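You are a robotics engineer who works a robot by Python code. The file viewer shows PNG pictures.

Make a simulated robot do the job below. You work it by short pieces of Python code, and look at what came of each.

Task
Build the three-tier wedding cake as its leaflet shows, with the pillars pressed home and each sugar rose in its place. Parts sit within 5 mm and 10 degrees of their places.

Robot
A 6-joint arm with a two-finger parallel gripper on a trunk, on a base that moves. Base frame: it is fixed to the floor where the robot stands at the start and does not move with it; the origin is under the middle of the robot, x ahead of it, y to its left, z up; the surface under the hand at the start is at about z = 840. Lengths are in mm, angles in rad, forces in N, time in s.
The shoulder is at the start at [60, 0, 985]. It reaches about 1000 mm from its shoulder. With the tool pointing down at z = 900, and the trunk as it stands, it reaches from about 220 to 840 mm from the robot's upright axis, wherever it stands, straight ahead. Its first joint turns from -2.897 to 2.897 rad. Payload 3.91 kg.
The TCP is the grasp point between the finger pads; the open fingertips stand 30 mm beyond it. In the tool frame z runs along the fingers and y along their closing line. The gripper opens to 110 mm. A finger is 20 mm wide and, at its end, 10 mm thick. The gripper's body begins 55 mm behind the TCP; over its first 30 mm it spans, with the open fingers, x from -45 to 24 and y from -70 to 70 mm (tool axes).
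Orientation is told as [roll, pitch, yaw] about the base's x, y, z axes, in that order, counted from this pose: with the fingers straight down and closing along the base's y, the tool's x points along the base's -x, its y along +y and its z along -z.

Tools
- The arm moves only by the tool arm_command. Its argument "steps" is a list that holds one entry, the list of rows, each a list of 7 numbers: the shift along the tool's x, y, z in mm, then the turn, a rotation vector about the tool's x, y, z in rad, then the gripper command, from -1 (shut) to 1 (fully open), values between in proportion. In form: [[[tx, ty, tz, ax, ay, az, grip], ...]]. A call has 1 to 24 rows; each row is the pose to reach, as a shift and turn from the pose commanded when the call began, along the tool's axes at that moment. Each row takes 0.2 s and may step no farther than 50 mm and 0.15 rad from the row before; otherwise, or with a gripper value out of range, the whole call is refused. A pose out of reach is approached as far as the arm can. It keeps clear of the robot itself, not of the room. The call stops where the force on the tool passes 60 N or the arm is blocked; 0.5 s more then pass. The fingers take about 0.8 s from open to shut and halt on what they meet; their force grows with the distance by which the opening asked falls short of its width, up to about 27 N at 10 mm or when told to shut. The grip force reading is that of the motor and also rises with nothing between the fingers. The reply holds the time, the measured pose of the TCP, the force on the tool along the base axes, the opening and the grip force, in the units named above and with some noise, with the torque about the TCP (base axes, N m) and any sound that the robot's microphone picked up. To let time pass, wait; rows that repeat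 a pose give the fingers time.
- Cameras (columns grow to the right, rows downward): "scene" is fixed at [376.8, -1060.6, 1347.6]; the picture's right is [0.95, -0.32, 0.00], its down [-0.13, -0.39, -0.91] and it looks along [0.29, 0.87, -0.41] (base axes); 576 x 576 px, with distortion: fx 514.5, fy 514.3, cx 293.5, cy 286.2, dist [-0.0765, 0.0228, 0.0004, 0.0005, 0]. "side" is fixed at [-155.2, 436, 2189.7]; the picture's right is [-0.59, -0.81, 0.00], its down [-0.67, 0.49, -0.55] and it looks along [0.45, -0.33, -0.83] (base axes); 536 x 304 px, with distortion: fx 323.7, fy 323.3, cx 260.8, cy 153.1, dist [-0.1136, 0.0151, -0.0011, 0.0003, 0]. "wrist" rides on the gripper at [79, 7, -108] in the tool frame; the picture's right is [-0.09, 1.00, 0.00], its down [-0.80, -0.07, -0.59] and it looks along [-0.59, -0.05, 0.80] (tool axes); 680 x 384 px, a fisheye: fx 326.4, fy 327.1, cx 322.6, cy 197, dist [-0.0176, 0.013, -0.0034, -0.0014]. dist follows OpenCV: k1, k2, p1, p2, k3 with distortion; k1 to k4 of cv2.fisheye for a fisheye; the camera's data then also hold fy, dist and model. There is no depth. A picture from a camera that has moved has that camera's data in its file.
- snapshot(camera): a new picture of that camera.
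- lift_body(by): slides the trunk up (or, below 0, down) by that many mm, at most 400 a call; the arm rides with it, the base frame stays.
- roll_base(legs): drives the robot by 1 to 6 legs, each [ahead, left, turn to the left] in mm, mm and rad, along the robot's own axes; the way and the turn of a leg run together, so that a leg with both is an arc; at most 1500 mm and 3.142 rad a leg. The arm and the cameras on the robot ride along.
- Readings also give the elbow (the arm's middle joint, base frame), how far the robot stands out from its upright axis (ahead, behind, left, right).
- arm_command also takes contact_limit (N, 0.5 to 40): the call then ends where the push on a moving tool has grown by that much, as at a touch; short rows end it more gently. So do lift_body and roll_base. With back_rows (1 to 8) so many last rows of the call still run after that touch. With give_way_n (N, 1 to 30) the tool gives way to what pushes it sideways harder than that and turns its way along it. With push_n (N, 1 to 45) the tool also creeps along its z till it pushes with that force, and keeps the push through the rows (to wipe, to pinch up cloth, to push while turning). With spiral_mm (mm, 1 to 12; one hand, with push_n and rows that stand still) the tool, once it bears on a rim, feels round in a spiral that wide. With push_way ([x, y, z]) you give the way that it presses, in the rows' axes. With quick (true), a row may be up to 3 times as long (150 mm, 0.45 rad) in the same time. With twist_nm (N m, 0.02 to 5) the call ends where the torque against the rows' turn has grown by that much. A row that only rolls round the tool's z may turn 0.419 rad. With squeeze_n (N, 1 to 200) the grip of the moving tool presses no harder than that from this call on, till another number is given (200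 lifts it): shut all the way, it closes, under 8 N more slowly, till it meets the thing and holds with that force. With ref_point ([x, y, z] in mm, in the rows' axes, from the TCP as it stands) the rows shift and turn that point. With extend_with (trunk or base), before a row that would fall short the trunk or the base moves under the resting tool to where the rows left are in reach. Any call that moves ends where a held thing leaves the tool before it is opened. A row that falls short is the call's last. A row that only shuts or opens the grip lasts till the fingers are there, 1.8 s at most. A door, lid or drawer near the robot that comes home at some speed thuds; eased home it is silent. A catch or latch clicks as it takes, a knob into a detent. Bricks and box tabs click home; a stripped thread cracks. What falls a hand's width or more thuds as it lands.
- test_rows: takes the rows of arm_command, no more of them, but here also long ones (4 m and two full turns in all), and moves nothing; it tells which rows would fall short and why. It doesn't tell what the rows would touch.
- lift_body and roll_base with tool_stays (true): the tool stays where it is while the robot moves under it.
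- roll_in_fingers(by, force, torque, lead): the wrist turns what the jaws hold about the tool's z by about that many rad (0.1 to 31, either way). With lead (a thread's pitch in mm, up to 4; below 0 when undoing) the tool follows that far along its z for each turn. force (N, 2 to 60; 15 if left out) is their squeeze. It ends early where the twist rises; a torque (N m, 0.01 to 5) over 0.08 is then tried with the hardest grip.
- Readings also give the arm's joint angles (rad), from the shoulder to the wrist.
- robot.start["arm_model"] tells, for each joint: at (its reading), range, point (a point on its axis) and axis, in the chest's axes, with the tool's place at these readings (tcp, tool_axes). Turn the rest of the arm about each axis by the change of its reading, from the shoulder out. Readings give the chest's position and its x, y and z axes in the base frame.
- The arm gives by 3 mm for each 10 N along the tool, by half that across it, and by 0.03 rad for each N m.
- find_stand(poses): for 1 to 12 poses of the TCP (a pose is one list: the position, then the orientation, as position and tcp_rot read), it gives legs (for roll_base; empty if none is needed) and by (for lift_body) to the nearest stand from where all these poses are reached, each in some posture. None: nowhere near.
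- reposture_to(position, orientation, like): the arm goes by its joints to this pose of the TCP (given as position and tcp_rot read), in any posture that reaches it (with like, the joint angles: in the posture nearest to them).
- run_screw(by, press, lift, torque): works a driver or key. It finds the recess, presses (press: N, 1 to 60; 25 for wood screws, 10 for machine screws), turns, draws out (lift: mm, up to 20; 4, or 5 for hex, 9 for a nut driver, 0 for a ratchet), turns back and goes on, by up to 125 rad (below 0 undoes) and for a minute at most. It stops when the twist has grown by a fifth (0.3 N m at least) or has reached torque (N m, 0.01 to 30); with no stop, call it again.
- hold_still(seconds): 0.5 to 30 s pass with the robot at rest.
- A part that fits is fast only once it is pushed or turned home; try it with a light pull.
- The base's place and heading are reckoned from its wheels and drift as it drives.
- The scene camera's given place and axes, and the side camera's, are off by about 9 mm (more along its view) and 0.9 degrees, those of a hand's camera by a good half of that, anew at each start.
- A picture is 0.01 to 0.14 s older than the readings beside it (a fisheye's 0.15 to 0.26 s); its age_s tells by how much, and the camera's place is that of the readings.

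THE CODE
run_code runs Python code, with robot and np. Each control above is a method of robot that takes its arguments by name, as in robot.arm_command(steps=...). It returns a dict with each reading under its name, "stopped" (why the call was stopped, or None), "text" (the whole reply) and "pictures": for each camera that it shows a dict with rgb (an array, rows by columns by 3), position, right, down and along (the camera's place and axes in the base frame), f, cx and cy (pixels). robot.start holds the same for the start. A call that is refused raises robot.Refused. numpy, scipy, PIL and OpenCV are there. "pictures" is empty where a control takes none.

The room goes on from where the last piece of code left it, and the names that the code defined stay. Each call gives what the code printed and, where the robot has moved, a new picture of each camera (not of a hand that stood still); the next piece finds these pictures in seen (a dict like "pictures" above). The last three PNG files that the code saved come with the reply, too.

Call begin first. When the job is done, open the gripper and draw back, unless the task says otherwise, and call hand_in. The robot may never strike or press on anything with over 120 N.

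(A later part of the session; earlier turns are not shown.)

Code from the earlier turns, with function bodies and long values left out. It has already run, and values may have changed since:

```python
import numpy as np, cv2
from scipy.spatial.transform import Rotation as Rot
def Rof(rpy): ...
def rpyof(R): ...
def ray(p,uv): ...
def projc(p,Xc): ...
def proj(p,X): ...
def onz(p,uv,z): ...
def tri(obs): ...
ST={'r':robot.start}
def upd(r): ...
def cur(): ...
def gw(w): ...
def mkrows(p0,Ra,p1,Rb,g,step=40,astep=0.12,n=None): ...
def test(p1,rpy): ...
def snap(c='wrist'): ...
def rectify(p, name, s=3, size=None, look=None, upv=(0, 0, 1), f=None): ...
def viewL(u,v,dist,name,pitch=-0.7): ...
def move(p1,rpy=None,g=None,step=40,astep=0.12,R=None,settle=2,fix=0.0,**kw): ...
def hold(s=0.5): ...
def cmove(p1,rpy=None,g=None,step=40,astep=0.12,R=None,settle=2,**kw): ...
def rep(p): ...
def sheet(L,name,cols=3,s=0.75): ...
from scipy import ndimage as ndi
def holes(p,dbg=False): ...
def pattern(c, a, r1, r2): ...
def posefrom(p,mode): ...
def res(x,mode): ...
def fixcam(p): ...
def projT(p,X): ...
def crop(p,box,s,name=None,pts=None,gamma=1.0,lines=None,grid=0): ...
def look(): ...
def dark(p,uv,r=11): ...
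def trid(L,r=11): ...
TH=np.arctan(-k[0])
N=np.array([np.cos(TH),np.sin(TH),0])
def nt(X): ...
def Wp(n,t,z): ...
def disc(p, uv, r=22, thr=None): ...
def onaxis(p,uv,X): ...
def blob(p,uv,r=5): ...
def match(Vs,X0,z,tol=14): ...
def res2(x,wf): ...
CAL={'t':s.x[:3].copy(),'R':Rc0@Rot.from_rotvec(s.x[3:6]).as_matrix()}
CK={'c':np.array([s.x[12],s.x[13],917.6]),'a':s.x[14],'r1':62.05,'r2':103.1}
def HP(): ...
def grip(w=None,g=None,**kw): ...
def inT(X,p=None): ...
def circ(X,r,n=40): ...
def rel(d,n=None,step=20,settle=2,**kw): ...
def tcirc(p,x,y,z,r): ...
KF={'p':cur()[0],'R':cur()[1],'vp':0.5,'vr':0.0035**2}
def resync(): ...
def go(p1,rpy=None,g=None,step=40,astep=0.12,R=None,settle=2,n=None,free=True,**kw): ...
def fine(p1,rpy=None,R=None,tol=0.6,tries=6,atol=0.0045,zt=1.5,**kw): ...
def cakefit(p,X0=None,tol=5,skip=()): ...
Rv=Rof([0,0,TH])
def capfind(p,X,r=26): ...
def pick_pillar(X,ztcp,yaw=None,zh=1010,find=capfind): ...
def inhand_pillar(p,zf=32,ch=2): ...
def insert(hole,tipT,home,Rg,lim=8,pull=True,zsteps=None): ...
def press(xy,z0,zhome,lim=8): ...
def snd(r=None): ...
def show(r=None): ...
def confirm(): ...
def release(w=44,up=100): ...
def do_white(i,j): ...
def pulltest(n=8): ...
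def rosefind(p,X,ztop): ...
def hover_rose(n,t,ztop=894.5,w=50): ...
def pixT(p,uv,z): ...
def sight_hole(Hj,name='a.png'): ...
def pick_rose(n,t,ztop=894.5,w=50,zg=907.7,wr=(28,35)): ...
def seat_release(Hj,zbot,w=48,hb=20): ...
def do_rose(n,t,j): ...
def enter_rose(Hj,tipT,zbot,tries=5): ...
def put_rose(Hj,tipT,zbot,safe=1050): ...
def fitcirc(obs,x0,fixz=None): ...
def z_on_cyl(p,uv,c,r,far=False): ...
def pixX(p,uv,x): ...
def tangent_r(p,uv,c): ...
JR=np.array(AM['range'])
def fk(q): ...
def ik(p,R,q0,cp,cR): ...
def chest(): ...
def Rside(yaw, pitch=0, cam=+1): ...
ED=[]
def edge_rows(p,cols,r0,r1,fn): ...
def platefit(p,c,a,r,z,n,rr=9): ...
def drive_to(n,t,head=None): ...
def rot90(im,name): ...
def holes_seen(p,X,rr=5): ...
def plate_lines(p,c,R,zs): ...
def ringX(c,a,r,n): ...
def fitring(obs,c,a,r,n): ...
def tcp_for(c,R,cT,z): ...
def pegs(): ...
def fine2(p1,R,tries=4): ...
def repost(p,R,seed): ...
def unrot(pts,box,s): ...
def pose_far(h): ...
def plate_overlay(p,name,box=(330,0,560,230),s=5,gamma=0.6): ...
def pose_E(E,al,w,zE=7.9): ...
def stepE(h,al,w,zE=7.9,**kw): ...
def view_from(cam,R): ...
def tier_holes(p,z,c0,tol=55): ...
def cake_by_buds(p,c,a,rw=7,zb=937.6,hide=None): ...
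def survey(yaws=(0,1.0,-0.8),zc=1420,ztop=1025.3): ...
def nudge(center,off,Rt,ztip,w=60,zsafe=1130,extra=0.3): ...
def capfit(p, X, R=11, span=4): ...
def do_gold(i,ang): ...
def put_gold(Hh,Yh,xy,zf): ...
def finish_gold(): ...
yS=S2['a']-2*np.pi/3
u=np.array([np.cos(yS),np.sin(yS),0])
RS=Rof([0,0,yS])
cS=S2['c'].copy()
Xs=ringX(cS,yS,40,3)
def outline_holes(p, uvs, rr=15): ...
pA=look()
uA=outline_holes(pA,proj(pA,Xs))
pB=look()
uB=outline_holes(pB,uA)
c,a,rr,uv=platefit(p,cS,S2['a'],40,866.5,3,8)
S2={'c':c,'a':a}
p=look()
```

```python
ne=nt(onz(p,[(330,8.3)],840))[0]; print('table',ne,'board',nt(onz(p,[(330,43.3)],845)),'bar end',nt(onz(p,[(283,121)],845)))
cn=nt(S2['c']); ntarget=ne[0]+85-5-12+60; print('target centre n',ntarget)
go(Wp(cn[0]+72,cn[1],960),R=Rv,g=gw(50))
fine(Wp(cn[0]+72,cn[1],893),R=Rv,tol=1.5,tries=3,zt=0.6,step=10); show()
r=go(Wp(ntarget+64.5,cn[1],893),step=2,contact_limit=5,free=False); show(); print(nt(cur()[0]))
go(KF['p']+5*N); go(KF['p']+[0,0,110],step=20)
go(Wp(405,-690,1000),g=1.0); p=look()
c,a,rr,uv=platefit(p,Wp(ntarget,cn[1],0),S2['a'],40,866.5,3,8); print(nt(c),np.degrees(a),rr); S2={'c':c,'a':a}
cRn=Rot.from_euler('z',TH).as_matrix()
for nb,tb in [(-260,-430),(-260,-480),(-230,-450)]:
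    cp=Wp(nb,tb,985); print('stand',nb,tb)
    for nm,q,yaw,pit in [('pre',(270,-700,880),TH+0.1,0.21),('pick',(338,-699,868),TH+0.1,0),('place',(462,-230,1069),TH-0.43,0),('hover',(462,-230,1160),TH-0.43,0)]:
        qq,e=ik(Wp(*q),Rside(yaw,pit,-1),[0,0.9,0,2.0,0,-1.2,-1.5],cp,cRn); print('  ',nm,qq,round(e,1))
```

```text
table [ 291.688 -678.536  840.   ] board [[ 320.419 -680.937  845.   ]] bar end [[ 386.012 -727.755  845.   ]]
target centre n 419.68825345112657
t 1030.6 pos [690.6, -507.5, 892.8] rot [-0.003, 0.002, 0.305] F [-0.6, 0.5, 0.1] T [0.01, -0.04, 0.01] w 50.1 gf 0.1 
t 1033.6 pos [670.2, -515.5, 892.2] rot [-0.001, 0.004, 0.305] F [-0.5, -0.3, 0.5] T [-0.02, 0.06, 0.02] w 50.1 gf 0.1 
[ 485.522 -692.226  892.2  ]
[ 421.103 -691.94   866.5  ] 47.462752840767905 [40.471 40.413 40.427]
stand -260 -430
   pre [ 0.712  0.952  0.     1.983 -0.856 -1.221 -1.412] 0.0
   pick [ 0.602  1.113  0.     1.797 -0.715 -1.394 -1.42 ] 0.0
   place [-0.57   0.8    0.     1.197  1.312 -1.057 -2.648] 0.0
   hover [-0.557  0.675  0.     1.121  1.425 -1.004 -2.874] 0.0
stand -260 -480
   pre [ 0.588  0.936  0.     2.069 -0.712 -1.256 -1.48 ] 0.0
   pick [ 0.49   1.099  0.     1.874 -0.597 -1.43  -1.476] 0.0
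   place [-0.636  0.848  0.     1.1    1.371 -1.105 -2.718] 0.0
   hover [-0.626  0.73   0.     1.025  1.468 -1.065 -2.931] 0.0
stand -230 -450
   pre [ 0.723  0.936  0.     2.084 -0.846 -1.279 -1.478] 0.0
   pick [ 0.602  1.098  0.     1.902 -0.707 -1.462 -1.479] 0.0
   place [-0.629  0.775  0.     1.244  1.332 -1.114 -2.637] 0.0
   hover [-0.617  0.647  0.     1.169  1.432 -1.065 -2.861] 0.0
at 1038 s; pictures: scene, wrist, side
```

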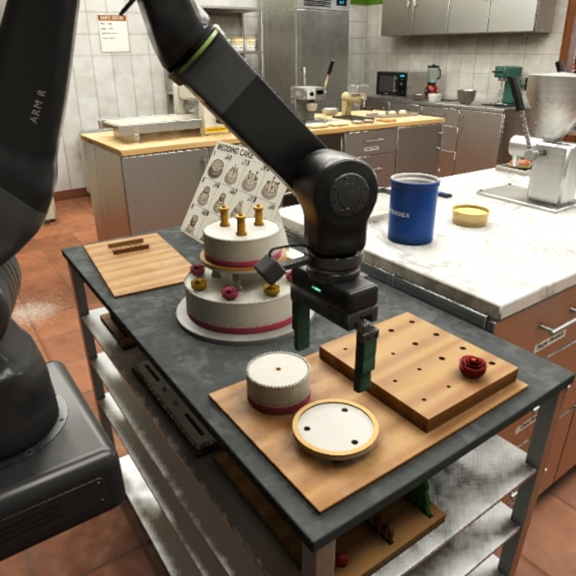

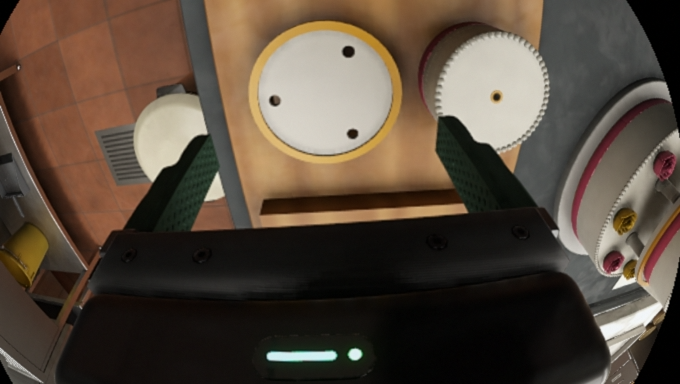

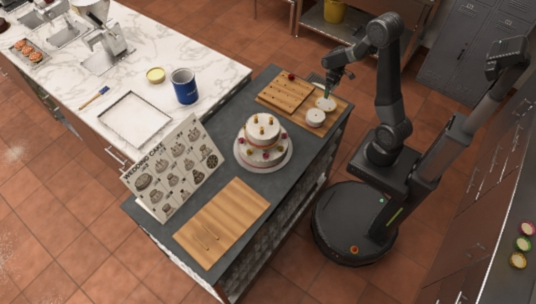

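```python
show()
```

```text
t 1037.7 pos [595.1, -538.5, 1002.5] rot [0.0, 0.004, 0.307] F [0.1, 1.2, 0.6] T [-0.01, -0.01, 0.03] w 109.5 gf 0.0
at 1038 s; pictures: none, as the robot has not moved
```

```python
print(JR, S2, CK, CAL)
ps=snap('scene'); crop(ps,(200,150,576,450),3,'a.png')
pd=snap('side'); crop(pd,(150,30,450,250),3,'b.png')
pw=look(); crop(pw,(0,0,680,384),1.5,'c.png')
```

```text
[[-2.862  2.862]
 [-1.466  2.059]
 [ 0.     0.   ]
 [ 0.035  2.653]
 [-2.862  2.862]
 [-2.007  2.007]
 [-3.002  3.002]] {'c': array([ 608.64 , -534.478,  866.5  ]), 'a': np.float64(0.8283813091316918)} {'c': array([588.599, -91.693, 917.6  ]), 'a': np.float64(1.0672688375945325), 'r1': 62.05, 'r2': 103.1} {'t': array([  71.573,    5.033, -110.417]), 'R': array([[-0.084, -0.795, -0.601],
       [ 0.996, -0.067, -0.05 ],
       [-0.001, -0.603,  0.798]])}
at 1038 s; pictures: scene, wrist, side, a.png, b.png, c.png
```

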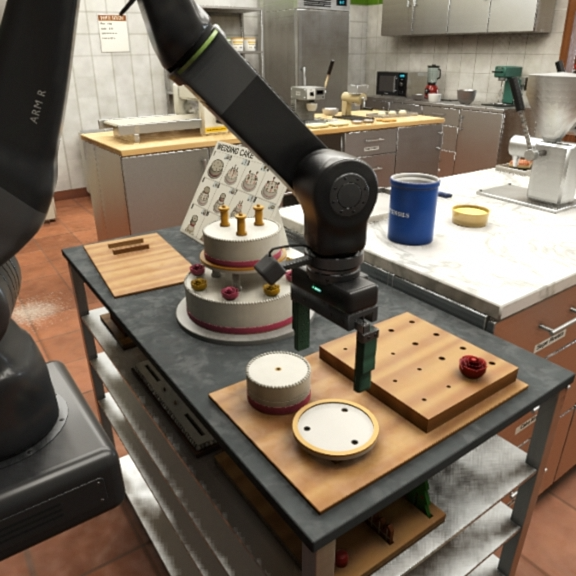

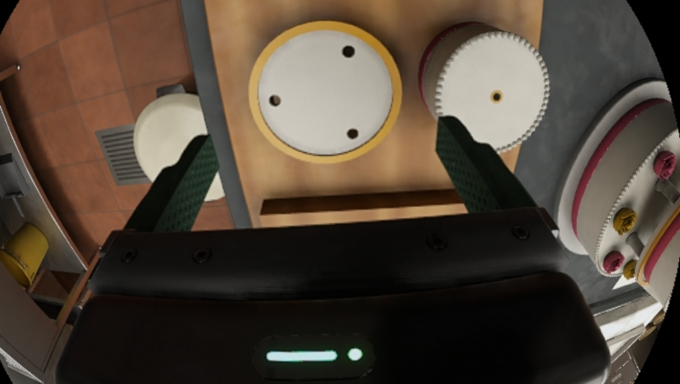

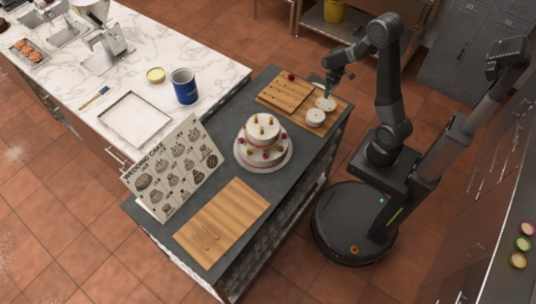

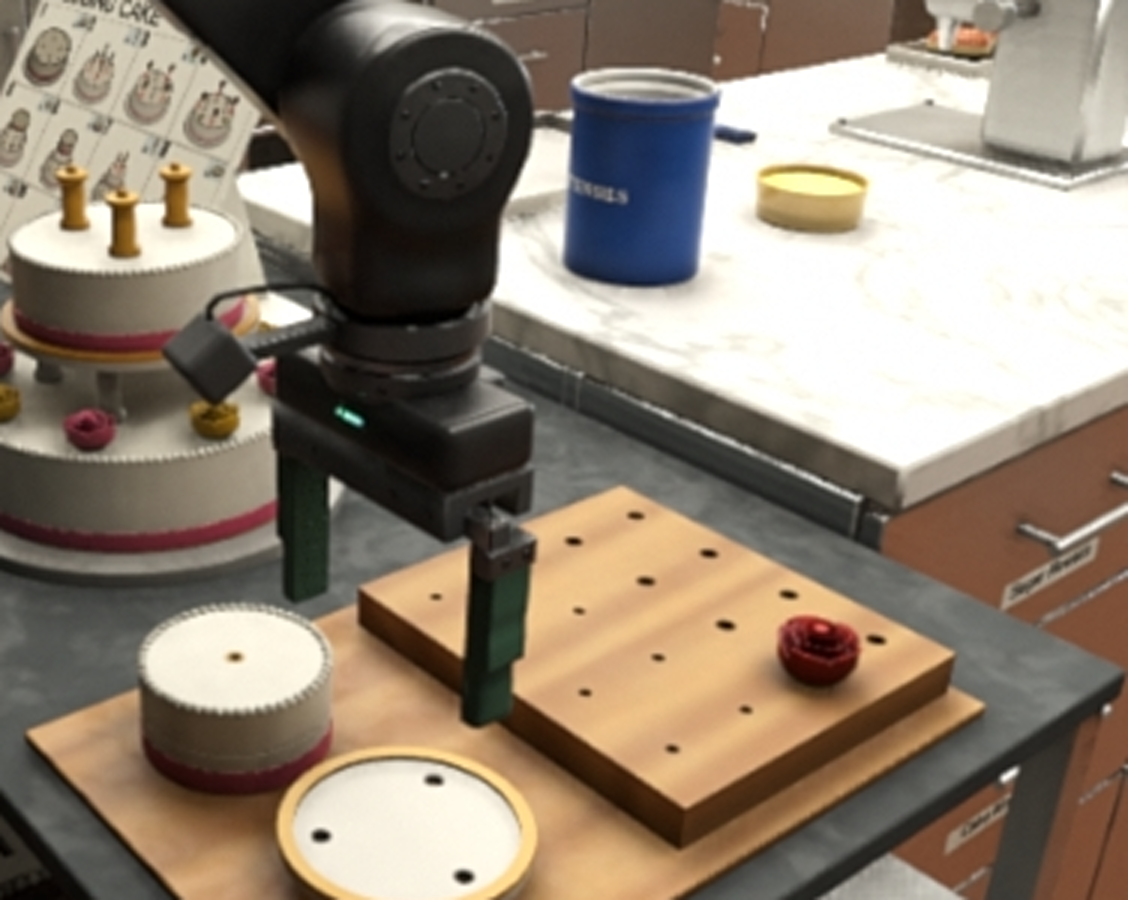

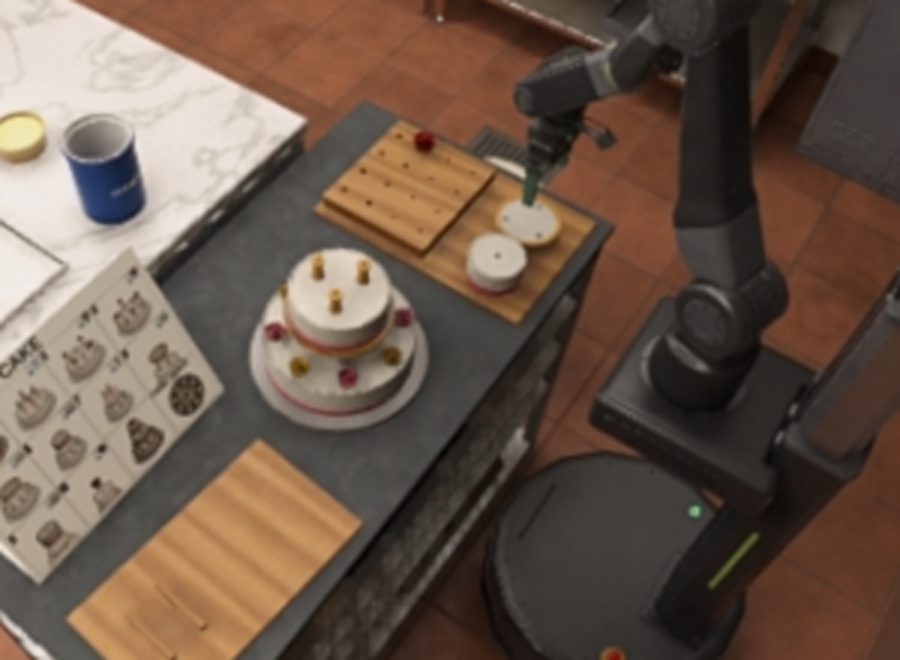

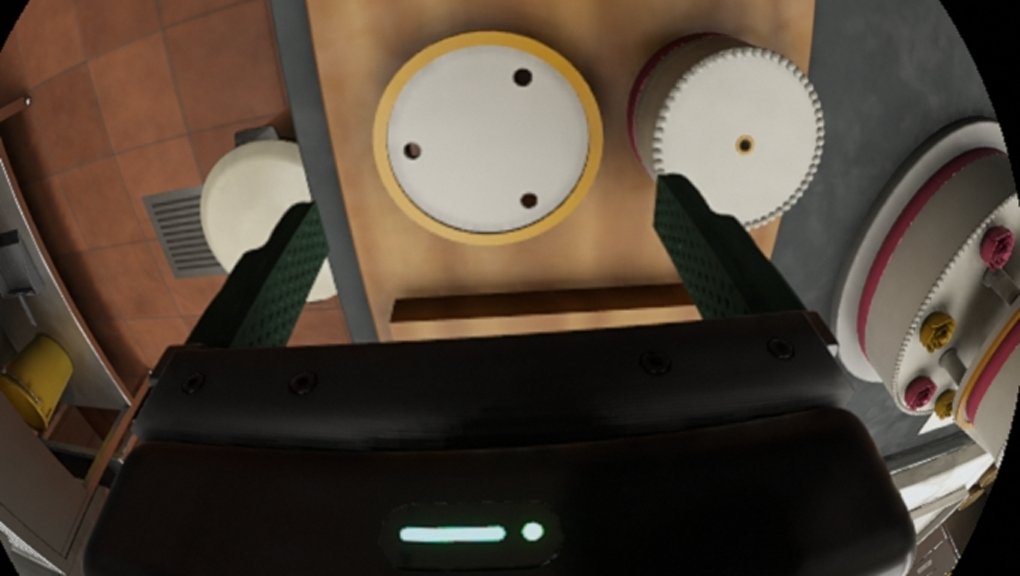

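```python
cp0,cR0=chest(); print(cp0,cR0,ST['r']['robot x, y, heading'], nt(cp0))
def dirv(y): return np.array([np.cos(y),np.sin(y),0.])
def poses_for(ypick,cam):
    ypl=ypick+np.radians(16-47.5)
    Pc=Wp(421.1,-691.9,864); Gc=Wp(532.7,-262.4,1069)
    return [(Pc-110*dirv(ypick)+[0,0,6],Rside(ypick,0.21,cam)),(Pc-78*dirv(ypick),Rside(ypick,0,cam)),(Pc-78*dirv(ypick)+[0,0,250],Rside(ypick,0,cam)),
            (Gc-78*dirv(ypl)+[0,0,40],Rside(ypl,0,cam)),(Gc-78*dirv(ypl),Rside(ypl,0,cam)),(Gc-160*dirv(ypl),Rside(ypl,0,cam))]
res=[]
for cam in (-1,1):
  for dy in (0.0,0.15,0.3):
    for bn in (-200,-260,-320):
      for bt in (-350,-430,-510,-600):
        for cz in (985,1115):
            cp=Wp(bn+60,bt,cz); q=np.array([0,0.5,0,2.0,0,-0.9,-1.5 if cam<0 else 1.5]); Q=[];ok=True
            for p,R in poses_for(TH+dy,cam):
                q,e=ik(p,R,q,cp,cR0); Q.append(q); ok&=e<1
            Q=np.array(Q); idx=[0,1,3,4,5,6]
            m=np.minimum(Q-JR[:,0],JR[:,1]-Q)[:,idx].min(); sing=np.abs(Q[:,5]).min()
            if ok: res.append((min(m,sing),cam,dy,bn,bt,cz,m,sing,Q))
res.sort(key=lambda x:-x[0])
for r in res[:14]: print(np.round(r[:8],2))
print(res[0][8].round(2))
```

```text
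[ 125.2 -497.6 1114.4] [[ 0.951 -0.308  0.001]
 [ 0.308  0.951 -0.   ]
 [-0.001  0.001  1.   ]] [118.8, -496.8, 0.31] [ -29.224 -512.276 1114.4  ]
[   0.68    1.      0.   -320.   -350.    985.      0.68    0.98]
[   0.66    1.      0.15 -320.   -350.    985.      0.66    0.91]
[   0.62    1.      0.   -320.   -430.    985.      0.62    0.93]
[   0.62    1.      0.15 -320.   -430.    985.      0.62    1.  ]
[   0.6     1.      0.3  -320.   -430.    985.      0.6     0.85]
[   0.59    1.      0.   -260.   -350.    985.      0.59    1.07]
[   0.59    1.      0.15 -320.   -350.   1115.      0.59    1.05]
[   0.59   -1.      0.15 -320.   -350.   1115.      0.59    1.05]
[   0.58    1.      0.15 -260.   -350.    985.      0.58    0.98]
[   0.58    1.      0.3  -320.   -350.    985.      0.58    0.78]
[   0.58    1.      0.   -320.   -350.   1115.      0.58    1.14]
[   0.57   -1.      0.3  -320.   -350.   1115.      0.57    0.98]
[   0.57    1.      0.3  -320.   -350.   1115.      0.57    0.98]
[   0.57    1.      0.3  -320.   -510.    985.      0.57    0.93]
[[ 0.75  1.02  0.    1.78 -0.82 -1.11  1.83]
 [ 0.7   1.15  0.    1.67 -0.72 -1.32  1.78]
 [ 0.72  0.64  0.    1.68 -0.89 -0.98  2.18]
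 [-0.46  0.72  0.    1.2   1.36 -1.06  0.41]
 [-0.47  0.78  0.    1.23  1.32 -1.08  0.51]
 [-0.6   0.72  0.    1.36  1.36 -1.21  0.54]]
at 1038 s; pictures: none, as the robot has not moved
```

```python
res=[]
for cam in (-1,):
  for dy in (0.05,0.15):
    for bn in (-230,-260,-290):
      for bt in (-350,-400,-450):
        for cz in (985,1050,1115):
            cp=Wp(bn+60,bt,cz); q=np.array([0,0.5,0,2.0,0,-0.9,-1.5 if cam<0 else 1.5]); Q=[];ok=True
            for p,R in poses_for(TH+dy,cam):
                q,e=ik(p,R,q,cp,cR0); Q.append(q); ok&=e<1
            Q=np.array(Q); idx=[0,1,3,4,5,6]
            m=np.minimum(Q-JR[:,0],JR[:,1]-Q)[:,idx].min(); sing=np.abs(Q[:,5]).min()
            if ok: res.append((min(m,sing),cam,dy,bn,bt,cz,m,sing,Q))
res.sort(key=lambda x:-x[0])
for r in res[:25]: print(np.round(r[:8],2))
print(res[0][8].round(2))
```

```text
[   0.58   -1.      0.15 -290.   -350.   1050.      0.58    1.02]
[   0.55   -1.      0.15 -290.   -350.   1115.      0.55    1.09]
[   0.54   -1.      0.15 -260.   -350.   1050.      0.54    1.06]
[   0.54   -1.      0.05 -290.   -350.   1115.      0.54    1.15]
[   0.53   -1.      0.05 -260.   -350.   1050.      0.53    1.13]
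[   0.52   -1.      0.15 -290.   -400.   1050.      0.52    1.06]
[   0.51   -1.      0.15 -260.   -350.   1115.      0.51    1.13]
[   0.51   -1.      0.15 -230.   -350.   1050.      0.51    1.1 ]
[   0.5    -1.      0.05 -290.   -350.   1050.      0.5     1.09]
[   0.5    -1.      0.15 -290.   -400.   1115.      0.5     1.12]
[   0.5    -1.      0.15 -260.   -400.   1050.      0.5     1.1 ]
[   0.49   -1.      0.05 -260.   -350.   1115.      0.49    1.19]
[   0.49   -1.      0.05 -230.   -350.   1050.      0.49    1.17]
[   0.48   -1.      0.05 -290.   -400.   1115.      0.48    1.19]
[   0.48   -1.      0.15 -230.   -350.   1115.      0.48    1.18]
[   0.47   -1.      0.15 -230.   -350.    985.      0.47    1.02]
[   0.47   -1.      0.05 -260.   -400.   1050.      0.47    1.18]
[   0.46   -1.      0.15 -230.   -400.   1050.      0.46    1.14]
[   0.46   -1.      0.15 -260.   -400.   1115.      0.46    1.16]
[   0.46   -1.      0.05 -230.   -350.   1115.      0.46    1.23]
[   0.45   -1.      0.15 -260.   -350.    985.      0.45    0.98]
[   0.45   -1.      0.15 -290.   -450.   1115.      0.45    1.15]
[   0.45   -1.      0.15 -290.   -450.   1050.      0.45    1.1 ]
[   0.44   -1.      0.15 -260.   -450.   1050.      0.44    1.14]
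[   0.44   -1.      0.05 -290.   -400.   1050.      0.44    1.14]
[[ 0.89  1.18  0.    1.69 -1.09 -1.23 -1.33]
 [ 0.83  1.3   0.    1.59 -0.98 -1.43 -1.37]
 [ 0.84  0.77  0.    1.7  -1.08 -1.22 -0.99]
 [-0.47  0.73  0.    1.45  1.13 -1.02 -2.41]
 [-0.47  0.81  0.    1.46  1.08 -1.06 -2.31]
 [-0.61  0.74  0.    1.61  1.16 -1.19 -2.28]]
at 1038 s; pictures: none, as the robot has not moved
```

```python
pd=snap('side')
def ringbase(n,t,r,z):
    a=np.linspace(0,2*np.pi,60); return np.array([Wp(n+r*np.cos(x),t+r*np.sin(x),z) for x in a])
print({k:v for k,v in ST['r'].items() if k not in('pictures','text')})
crop(pd,(236,0,536,304),3,'a.png',lines=[proj(pd,ringbase(-35,-510,280,0)),proj(pd,ringbase(-250,-400,280,0)),proj(pd,ringbase(-250,-400,400,0))])
```

```text
{'stopped': None, 'clock': 1038.2, 'position': [595.1, -538.5, 1002.5], 'tcp_rot': [0.0, 0.004, 0.307], 'force': [-0.6, -0.3, 0.3], 'mean force': [0.02, -0.1, -0.21], 'wrist_torque': [0.01, 0.02, -0.01], 'gripper_width': 109.5, 'grip_force': 0.1, 'joint angles': [0.3, 0.59, 0.0, 1.782, -0.002, 0.773, -0.291], 'elbow': [378.7, -474.5, 1500.5], 'trunk travel left (down, up)': [-530.0, 10.0], 'robot x, y, heading': [118.8, -496.8, 0.31], 'stands out': [510.0, 280.0, 280.0, 280.0], 'chest position': [125.2, -497.6, 1114.4], 'chest axes': [[0.9513, 0.3081, -0.0009], [-0.3081, 0.9513, 0.0005], [0.001, -0.0002, 1.0]]}
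at 1038 s; pictures: a.png
```

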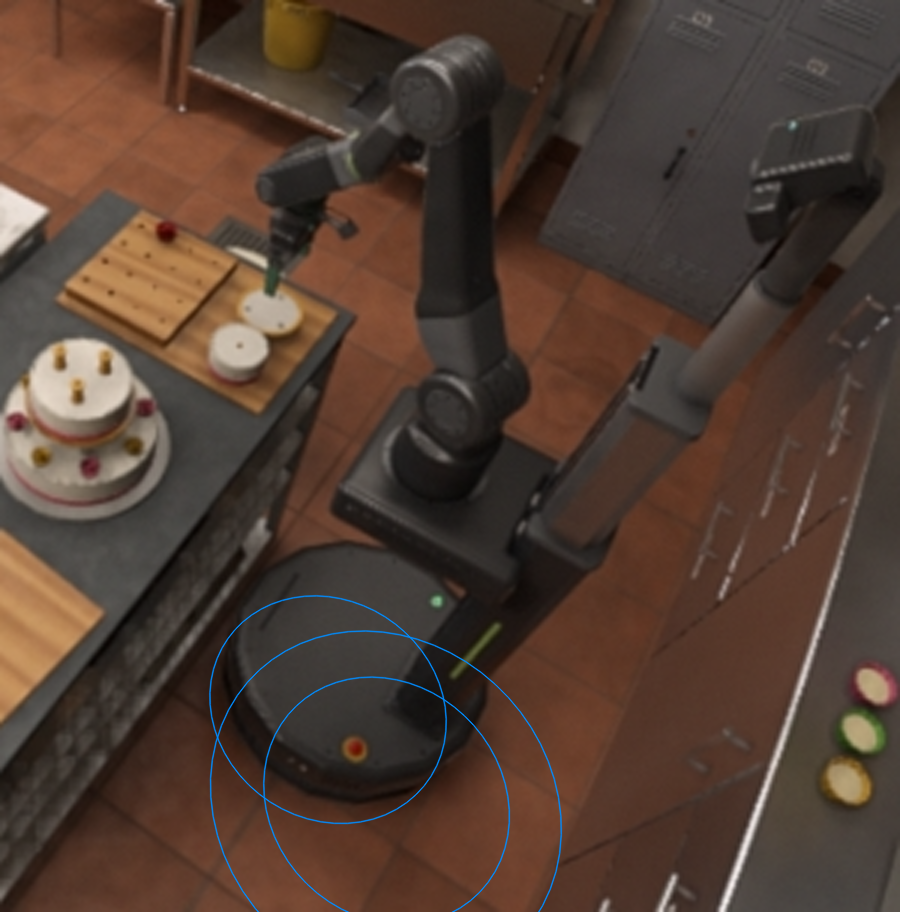

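```python
go(Wp(405,-690,1200),R=Rv)
upd(robot.lift_body(by=-65)); resync(); show()
drive_to(-245,-400); show(); print(ST['r']['joint angles'],chest())
```

```text
t 1041.3 pos [592.5, -535.7, 1134.8] rot [0.0, 0.004, 0.307] F [-0.5, -0.6, -1.1] T [-0.01, 0.0, 0.01] w 109.5 gf 0.1 
base [-228.148 -398.951    0.   ] 0.301 None
t 1043.2 pos [368.9, -493.6, 1132.7] rot [0.0, 0.007, 0.296] F [0.8, -0.1, 0.5] T [0.01, 0.0, 0.0] w 109.5 gf 0.1 
[0.295, 0.288, 0.0, 1.531, -0.002, 1.326, -0.288] (array([ -98.9, -449.1, 1049.9]), array([[ 0.955, -0.297,  0.001],
       [ 0.297,  0.955, -0.   ],
       [-0.001,  0.001,  1.   ]]))
at 1043 s; pictures: scene, wrist, side
```

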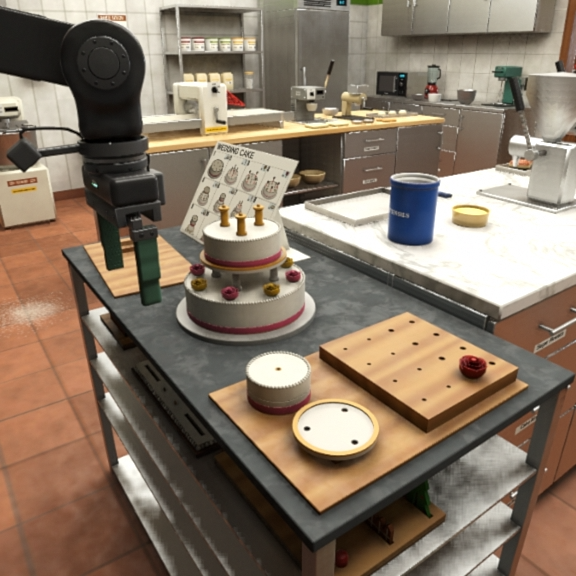

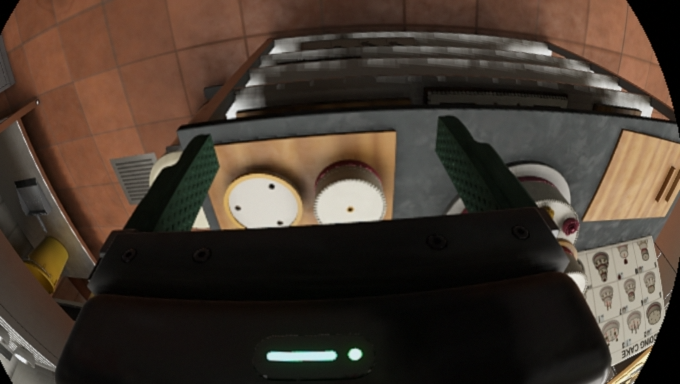

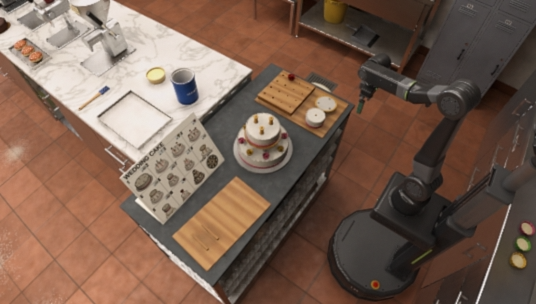

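```python
print(test(Wp(505,-262,1160),rpyof(Rv)))
go(Wp(300,-400,1190),R=Rv)
go(Wp(505,-262,1170),R=Rv); fine(Wp(505,-262,1160),R=Rv,tries=2)
pA=look(); show()
Gc0=Wp(532.7,-262.4,1065)
X=ringX(Gc0,np.radians(16),40,3)
crop(pA,(220,30,440,210),5,'a.png',pts=proj(pA,X),grid=20)
```

```text
every row is in reach
t 1050.2 pos [559.4, -99.4, 1159.5] rot [0.001, 0.0, 0.303] F [0.3, -0.3, -0.1] T [0.0, 0.01, -0.01] w 109.5 gf 0.0
at 1050 s; pictures: scene, wrist, side, a.png
```

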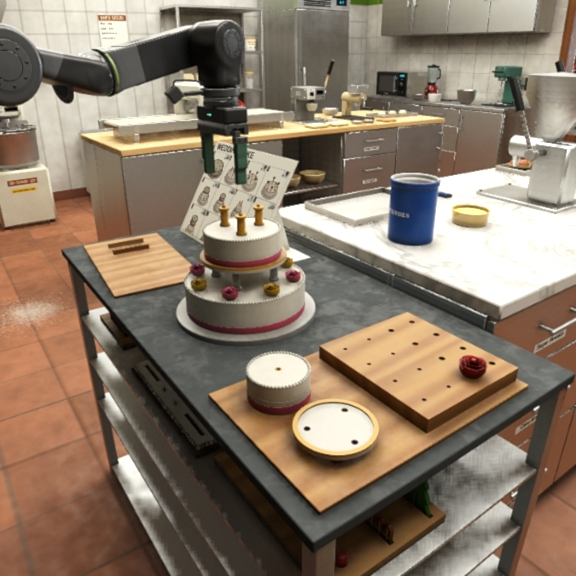

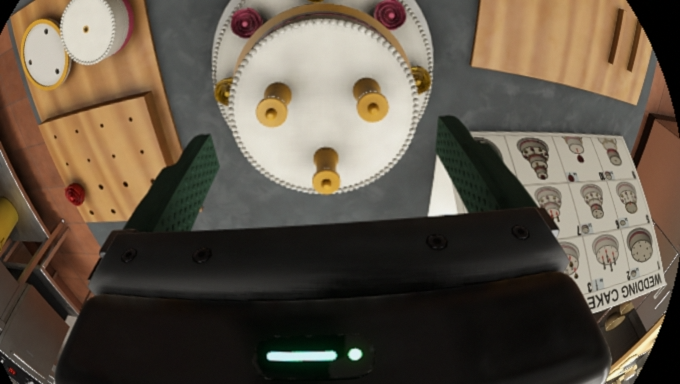

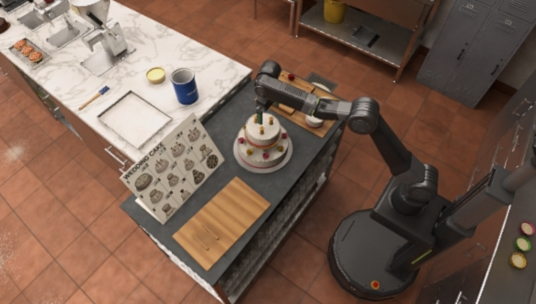

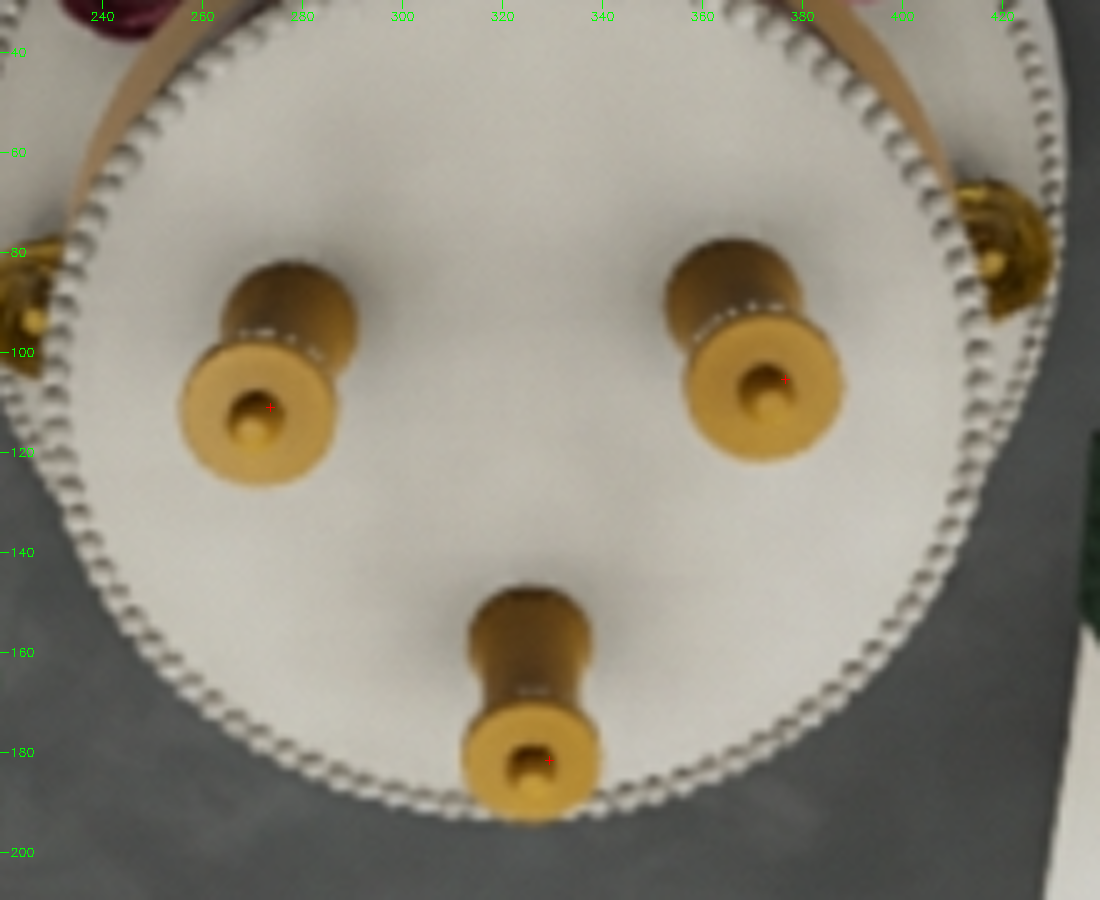

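```python
def pegfit(p,Gc,a):
    X=ringX(Gc,a,40,3); Y=np.array([capfit(p,x,11,4)[0] for x in X]); c=Y.mean(0)
    A=a+np.arange(3)*2*np.pi/3
    da=np.angle(np.exp(1j*(np.arctan2(*(Y-c)[:,1::-1].T)-A))).mean()
    return c,a+da,np.linalg.norm(Y-c,axis=1),Y
out=[]
c,a,rr,Y=pegfit(pA,Gc0,np.radians(16)); print(nt(c),np.degrees(a),rr); out.append((c,a,Y))
for d in ([520,-262,1135],[515,-255,1140]):
    go(Wp(*d),R=Rv); p=look(); c,a,rr,Y=pegfit(p,c,a); print(nt(c),np.degrees(a),rr); out.append((c,a,Y))
GP={'c':np.mean([o[0] for o in out],0),'a':np.mean([o[1] for o in out]),'Y':np.mean([o[2] for o in out],0)}
print(nt(GP['c']),np.degrees(GP['a']),[nt(y) for y in GP['Y']])
go(Wp(480,-262,1180),R=Rv); go(Wp(390,-690,1150),R=Rv); go(Wp(400,-692,1000),R=Rv)
out=[]
for d in ([400,-692,975],[410,-690,950],[405,-694,960]):
    go(Wp(*d),R=Rv); p=look(); c,a,rr,uv=platefit(p,S2['c'],S2['a'],40,866.5,3,9); print(nt(c),np.degrees(a),rr); out.append((c,a))
S3={'c':np.mean([o[0] for o in out],0),'a':np.mean([o[1] for o in out])}
crop(p,(180,0,480,210),4,'a.png',pts=uv)
```

```text
[ 533.536 -264.889 1065.   ] 15.690577391108445 [39.617 39.761 39.646]
[ 534.262 -265.64  1065.   ] 15.7116656233073 [39.565 39.412 39.374]
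[ 533.165 -265.515 1065.   ] 15.71811846184717 [39.554 39.383 39.293]
[ 533.654 -265.348 1065.   ] 15.706787158754306 [array([ 573.215, -266.556, 1065.   ]), array([ 514.836, -230.597, 1065.   ]), array([ 512.913, -298.89 , 1065.   ])]
[ 422.871 -694.192  866.5  ] 47.31291319027413 [40.507 40.461 40.448]
[ 421.958 -693.648  866.5  ] 47.287429959398146 [40.151 40.185 40.215]
[ 422.768 -692.855  866.5  ] 47.35248423905909 [40.305 40.269 40.24 ]
at 1062 s; pictures: scene, wrist, side, a.png
```

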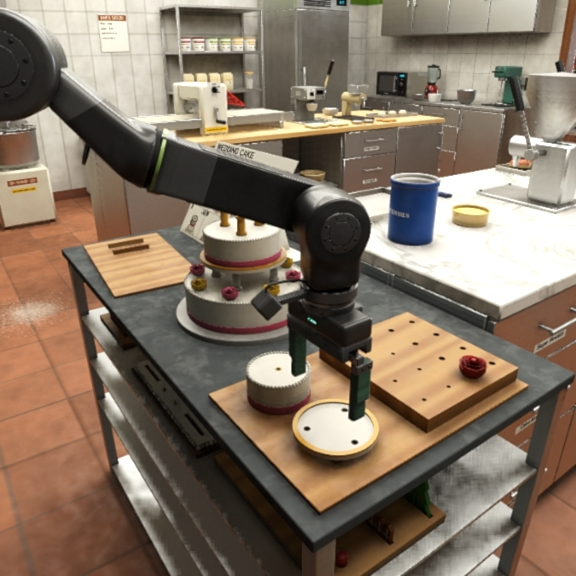

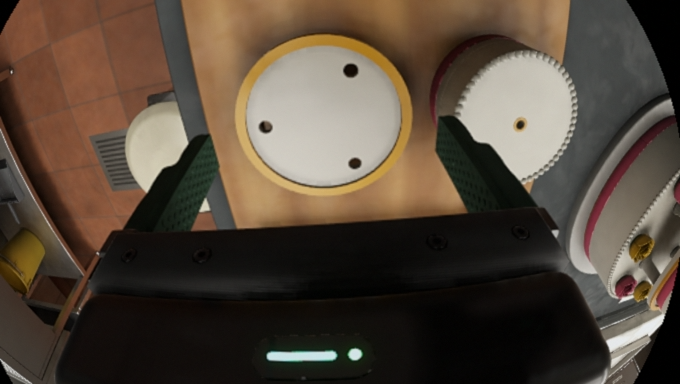

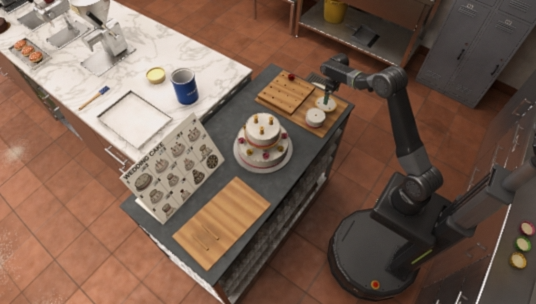

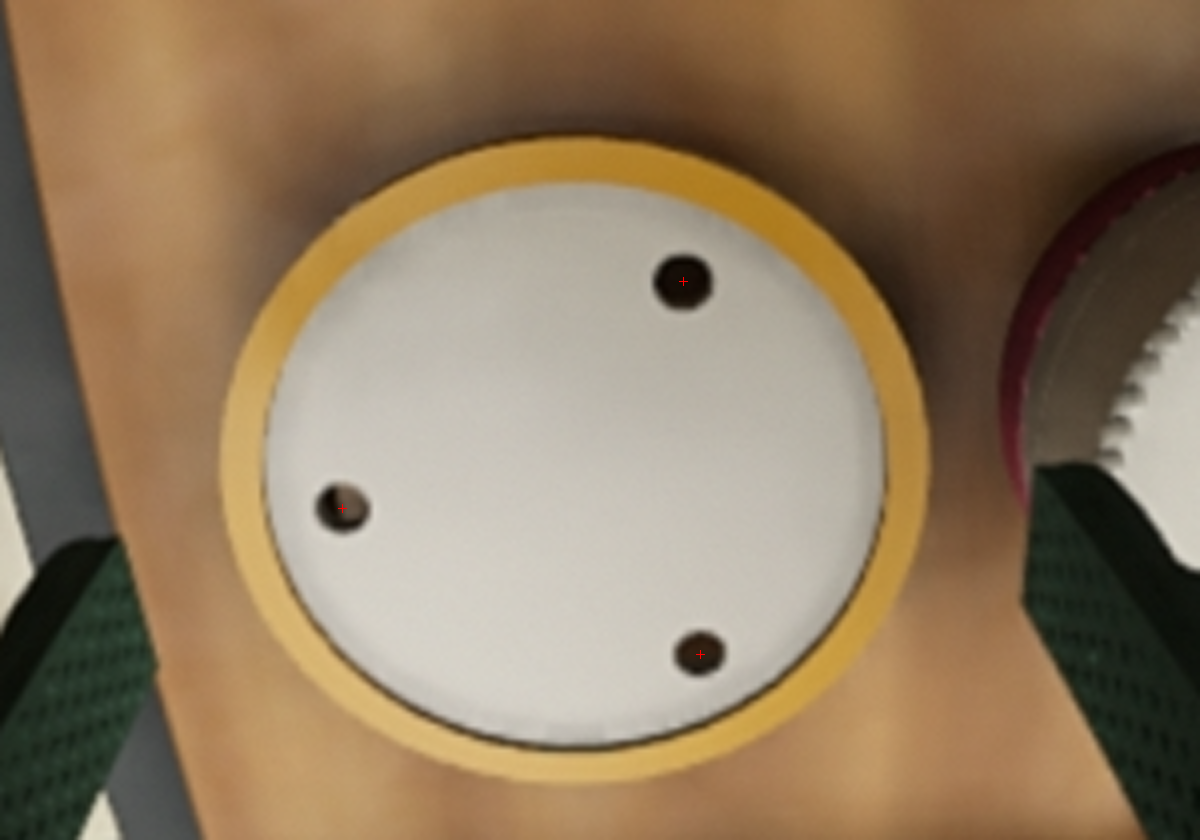

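```python
go(Wp(300,-692,1000),R=Rv); p=look()
L=[np.array([Wp(n,t,z) for t in np.linspace(-790,-600,20)]) for n,z in ((292,840),(320,845))]
crop(p,(170,0,480,210),4,'a.png',lines=[proj(p,l) for l in L],grid=20)
g=cv2.GaussianBlur(p['rgb'].astype(np.float32),(0,0),0.7)
for t in (-740,-700,-660):
    for n0,z in ((292,840),(320,845)):
        ns=np.arange(n0-10,n0+10,0.25); q=proj(p,np.array([Wp(n,t,z) for n in ns]))
        s=np.stack([ndi.map_coordinates(g[...,k],[q[:,1],q[:,0]],order=1) for k in range(3)],1)
        d=np.linalg.norm(s[4:]-s[:-4],axis=1); print(t,n0,ns[2+d.argmax()],d.max().round())
```

```text
-740 292 293.75 35.0
-740 320 323.75 67.0
-700 292 295.0 37.0
-700 320 324.25 61.0
-660 292 295.0 39.0
-660 320 324.5 71.0
at 1064 s; pictures: scene, wrist, side, a.png
```

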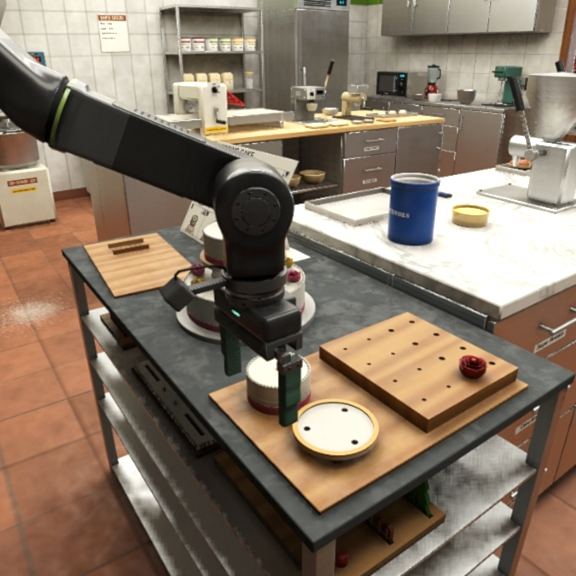

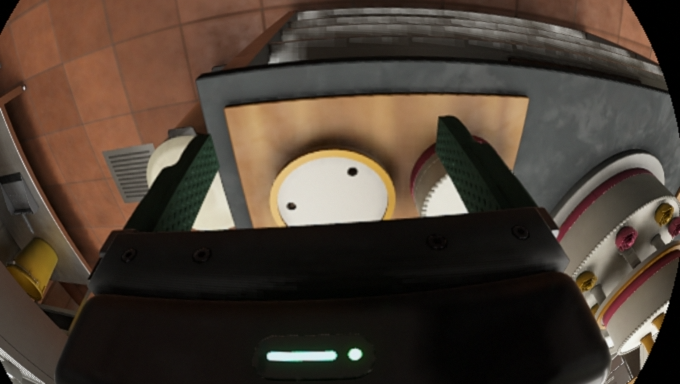

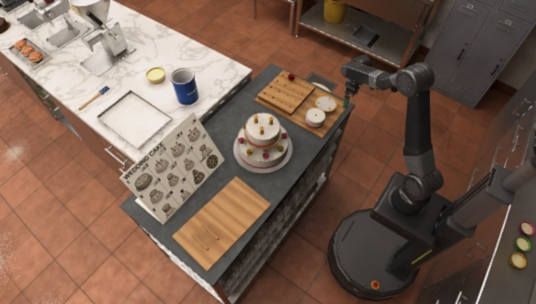

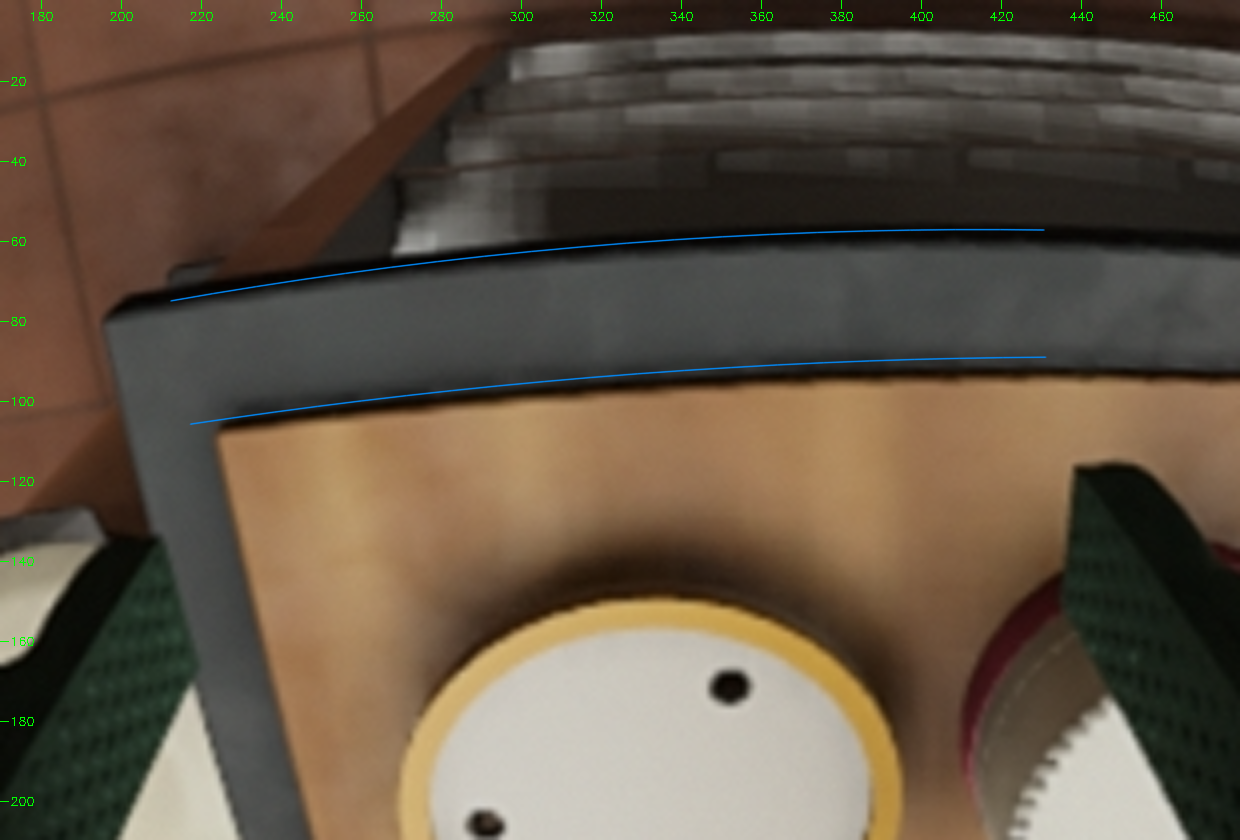

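```python
YP=TH+0.05; dP=dirv(YP)
go(Wp(200,-620,1160),R=Rv,g=gw(19))
repost(Wp(240,-640,1150),Rside(YP,0.0,-1),[0.7,0.5,0,2.0,-1.0,-1.0,-1.2])
```

```text
ik [ 0.751  0.442  0.     2.171 -0.876 -1.213 -1.173] 0.0
t 1070.0 pos [420.8, -539.9, 1148.7] rot [-1.569, -0.001, 1.924] F [0.1, -0.2, 0.7] T [0.0, -0.01, -0.01] w 20.2 gf 0.1 
[0.754, 0.44, 0.0, 2.166, -0.883, -1.21, -1.166]
at 1070 s; pictures: scene, wrist, side
```

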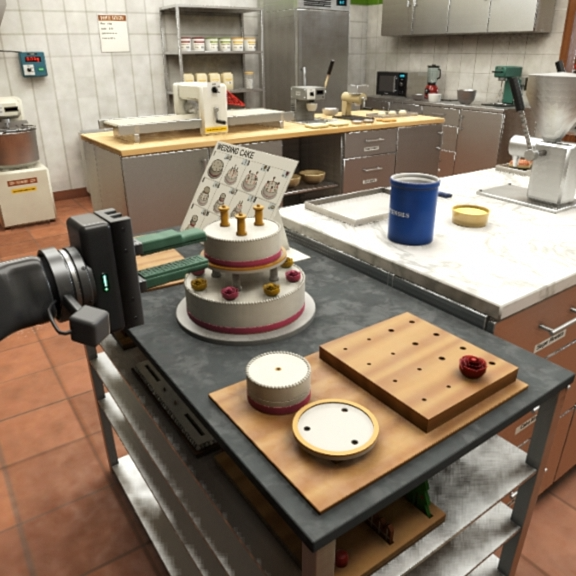

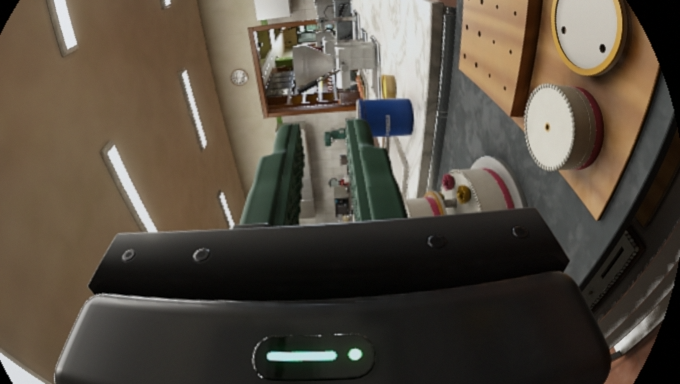

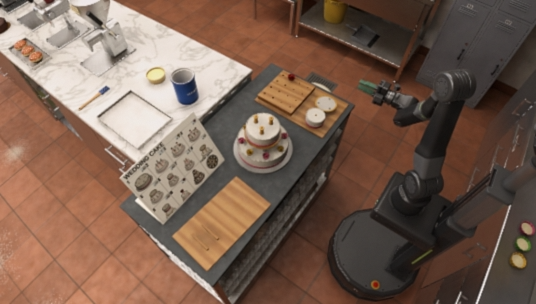

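```python
def tipgo(s,z,pitch,**kw):
    R=Rside(YP,pitch,-1); w=ST['r']['gripper_width']
    tip=np.array([S3['c'][0],S3['c'][1],z])-s*dP
    return go(tip-R@np.array([0,WO/2,30]),R=R,**kw)
def tipnow():
    p,R=cur(); t=p+R@np.array([0,WO/2,30]); d=t-S3['c']; return np.round([-(d@dP),d@np.cross([0,0,1],dP),t[2],np.arcsin(-R[2,2])],3)
hold(); WO=ST['r']['gripper_width']; print(WO)
tipgo(130,1000,0.21); tipgo(110,900,0.21,step=25); tipgo(72,868,0.21,step=10,contact_limit=4); print(tipnow()); show(); print(ST['r']['joint angles'])
p=look()
def side_lines(p):
    a=np.linspace(0,2*np.pi,90); L=[]
    for z in (861,869.5): L.append(proj(p,np.c_[S3['c'][0]+60*np.cos(a),S3['c'][1]+60*np.sin(a),np.full(90,z)]))
    return L
rot90(crop(p,(270,0,450,215),5,lines=side_lines(p)),'a.png'); rot90(crop(p,(270,0,450,215),5,gamma=0.7),'b.png')
```

```text
23.1
[ 71.843   0.062 868.836   0.207]
t 1076.6 pos [517.8, -569.9, 886.3] rot [-1.364, 0.0, 1.93] F [0.0, -0.1, 0.0] T [-0.01, 0.0, -0.01] w 19.3 gf 0.0 
[0.705, 1.115, 0.0, 1.847, -0.798, -1.236, -1.442]
at 1077 s; pictures: scene, wrist, side, a.png, b.png
```

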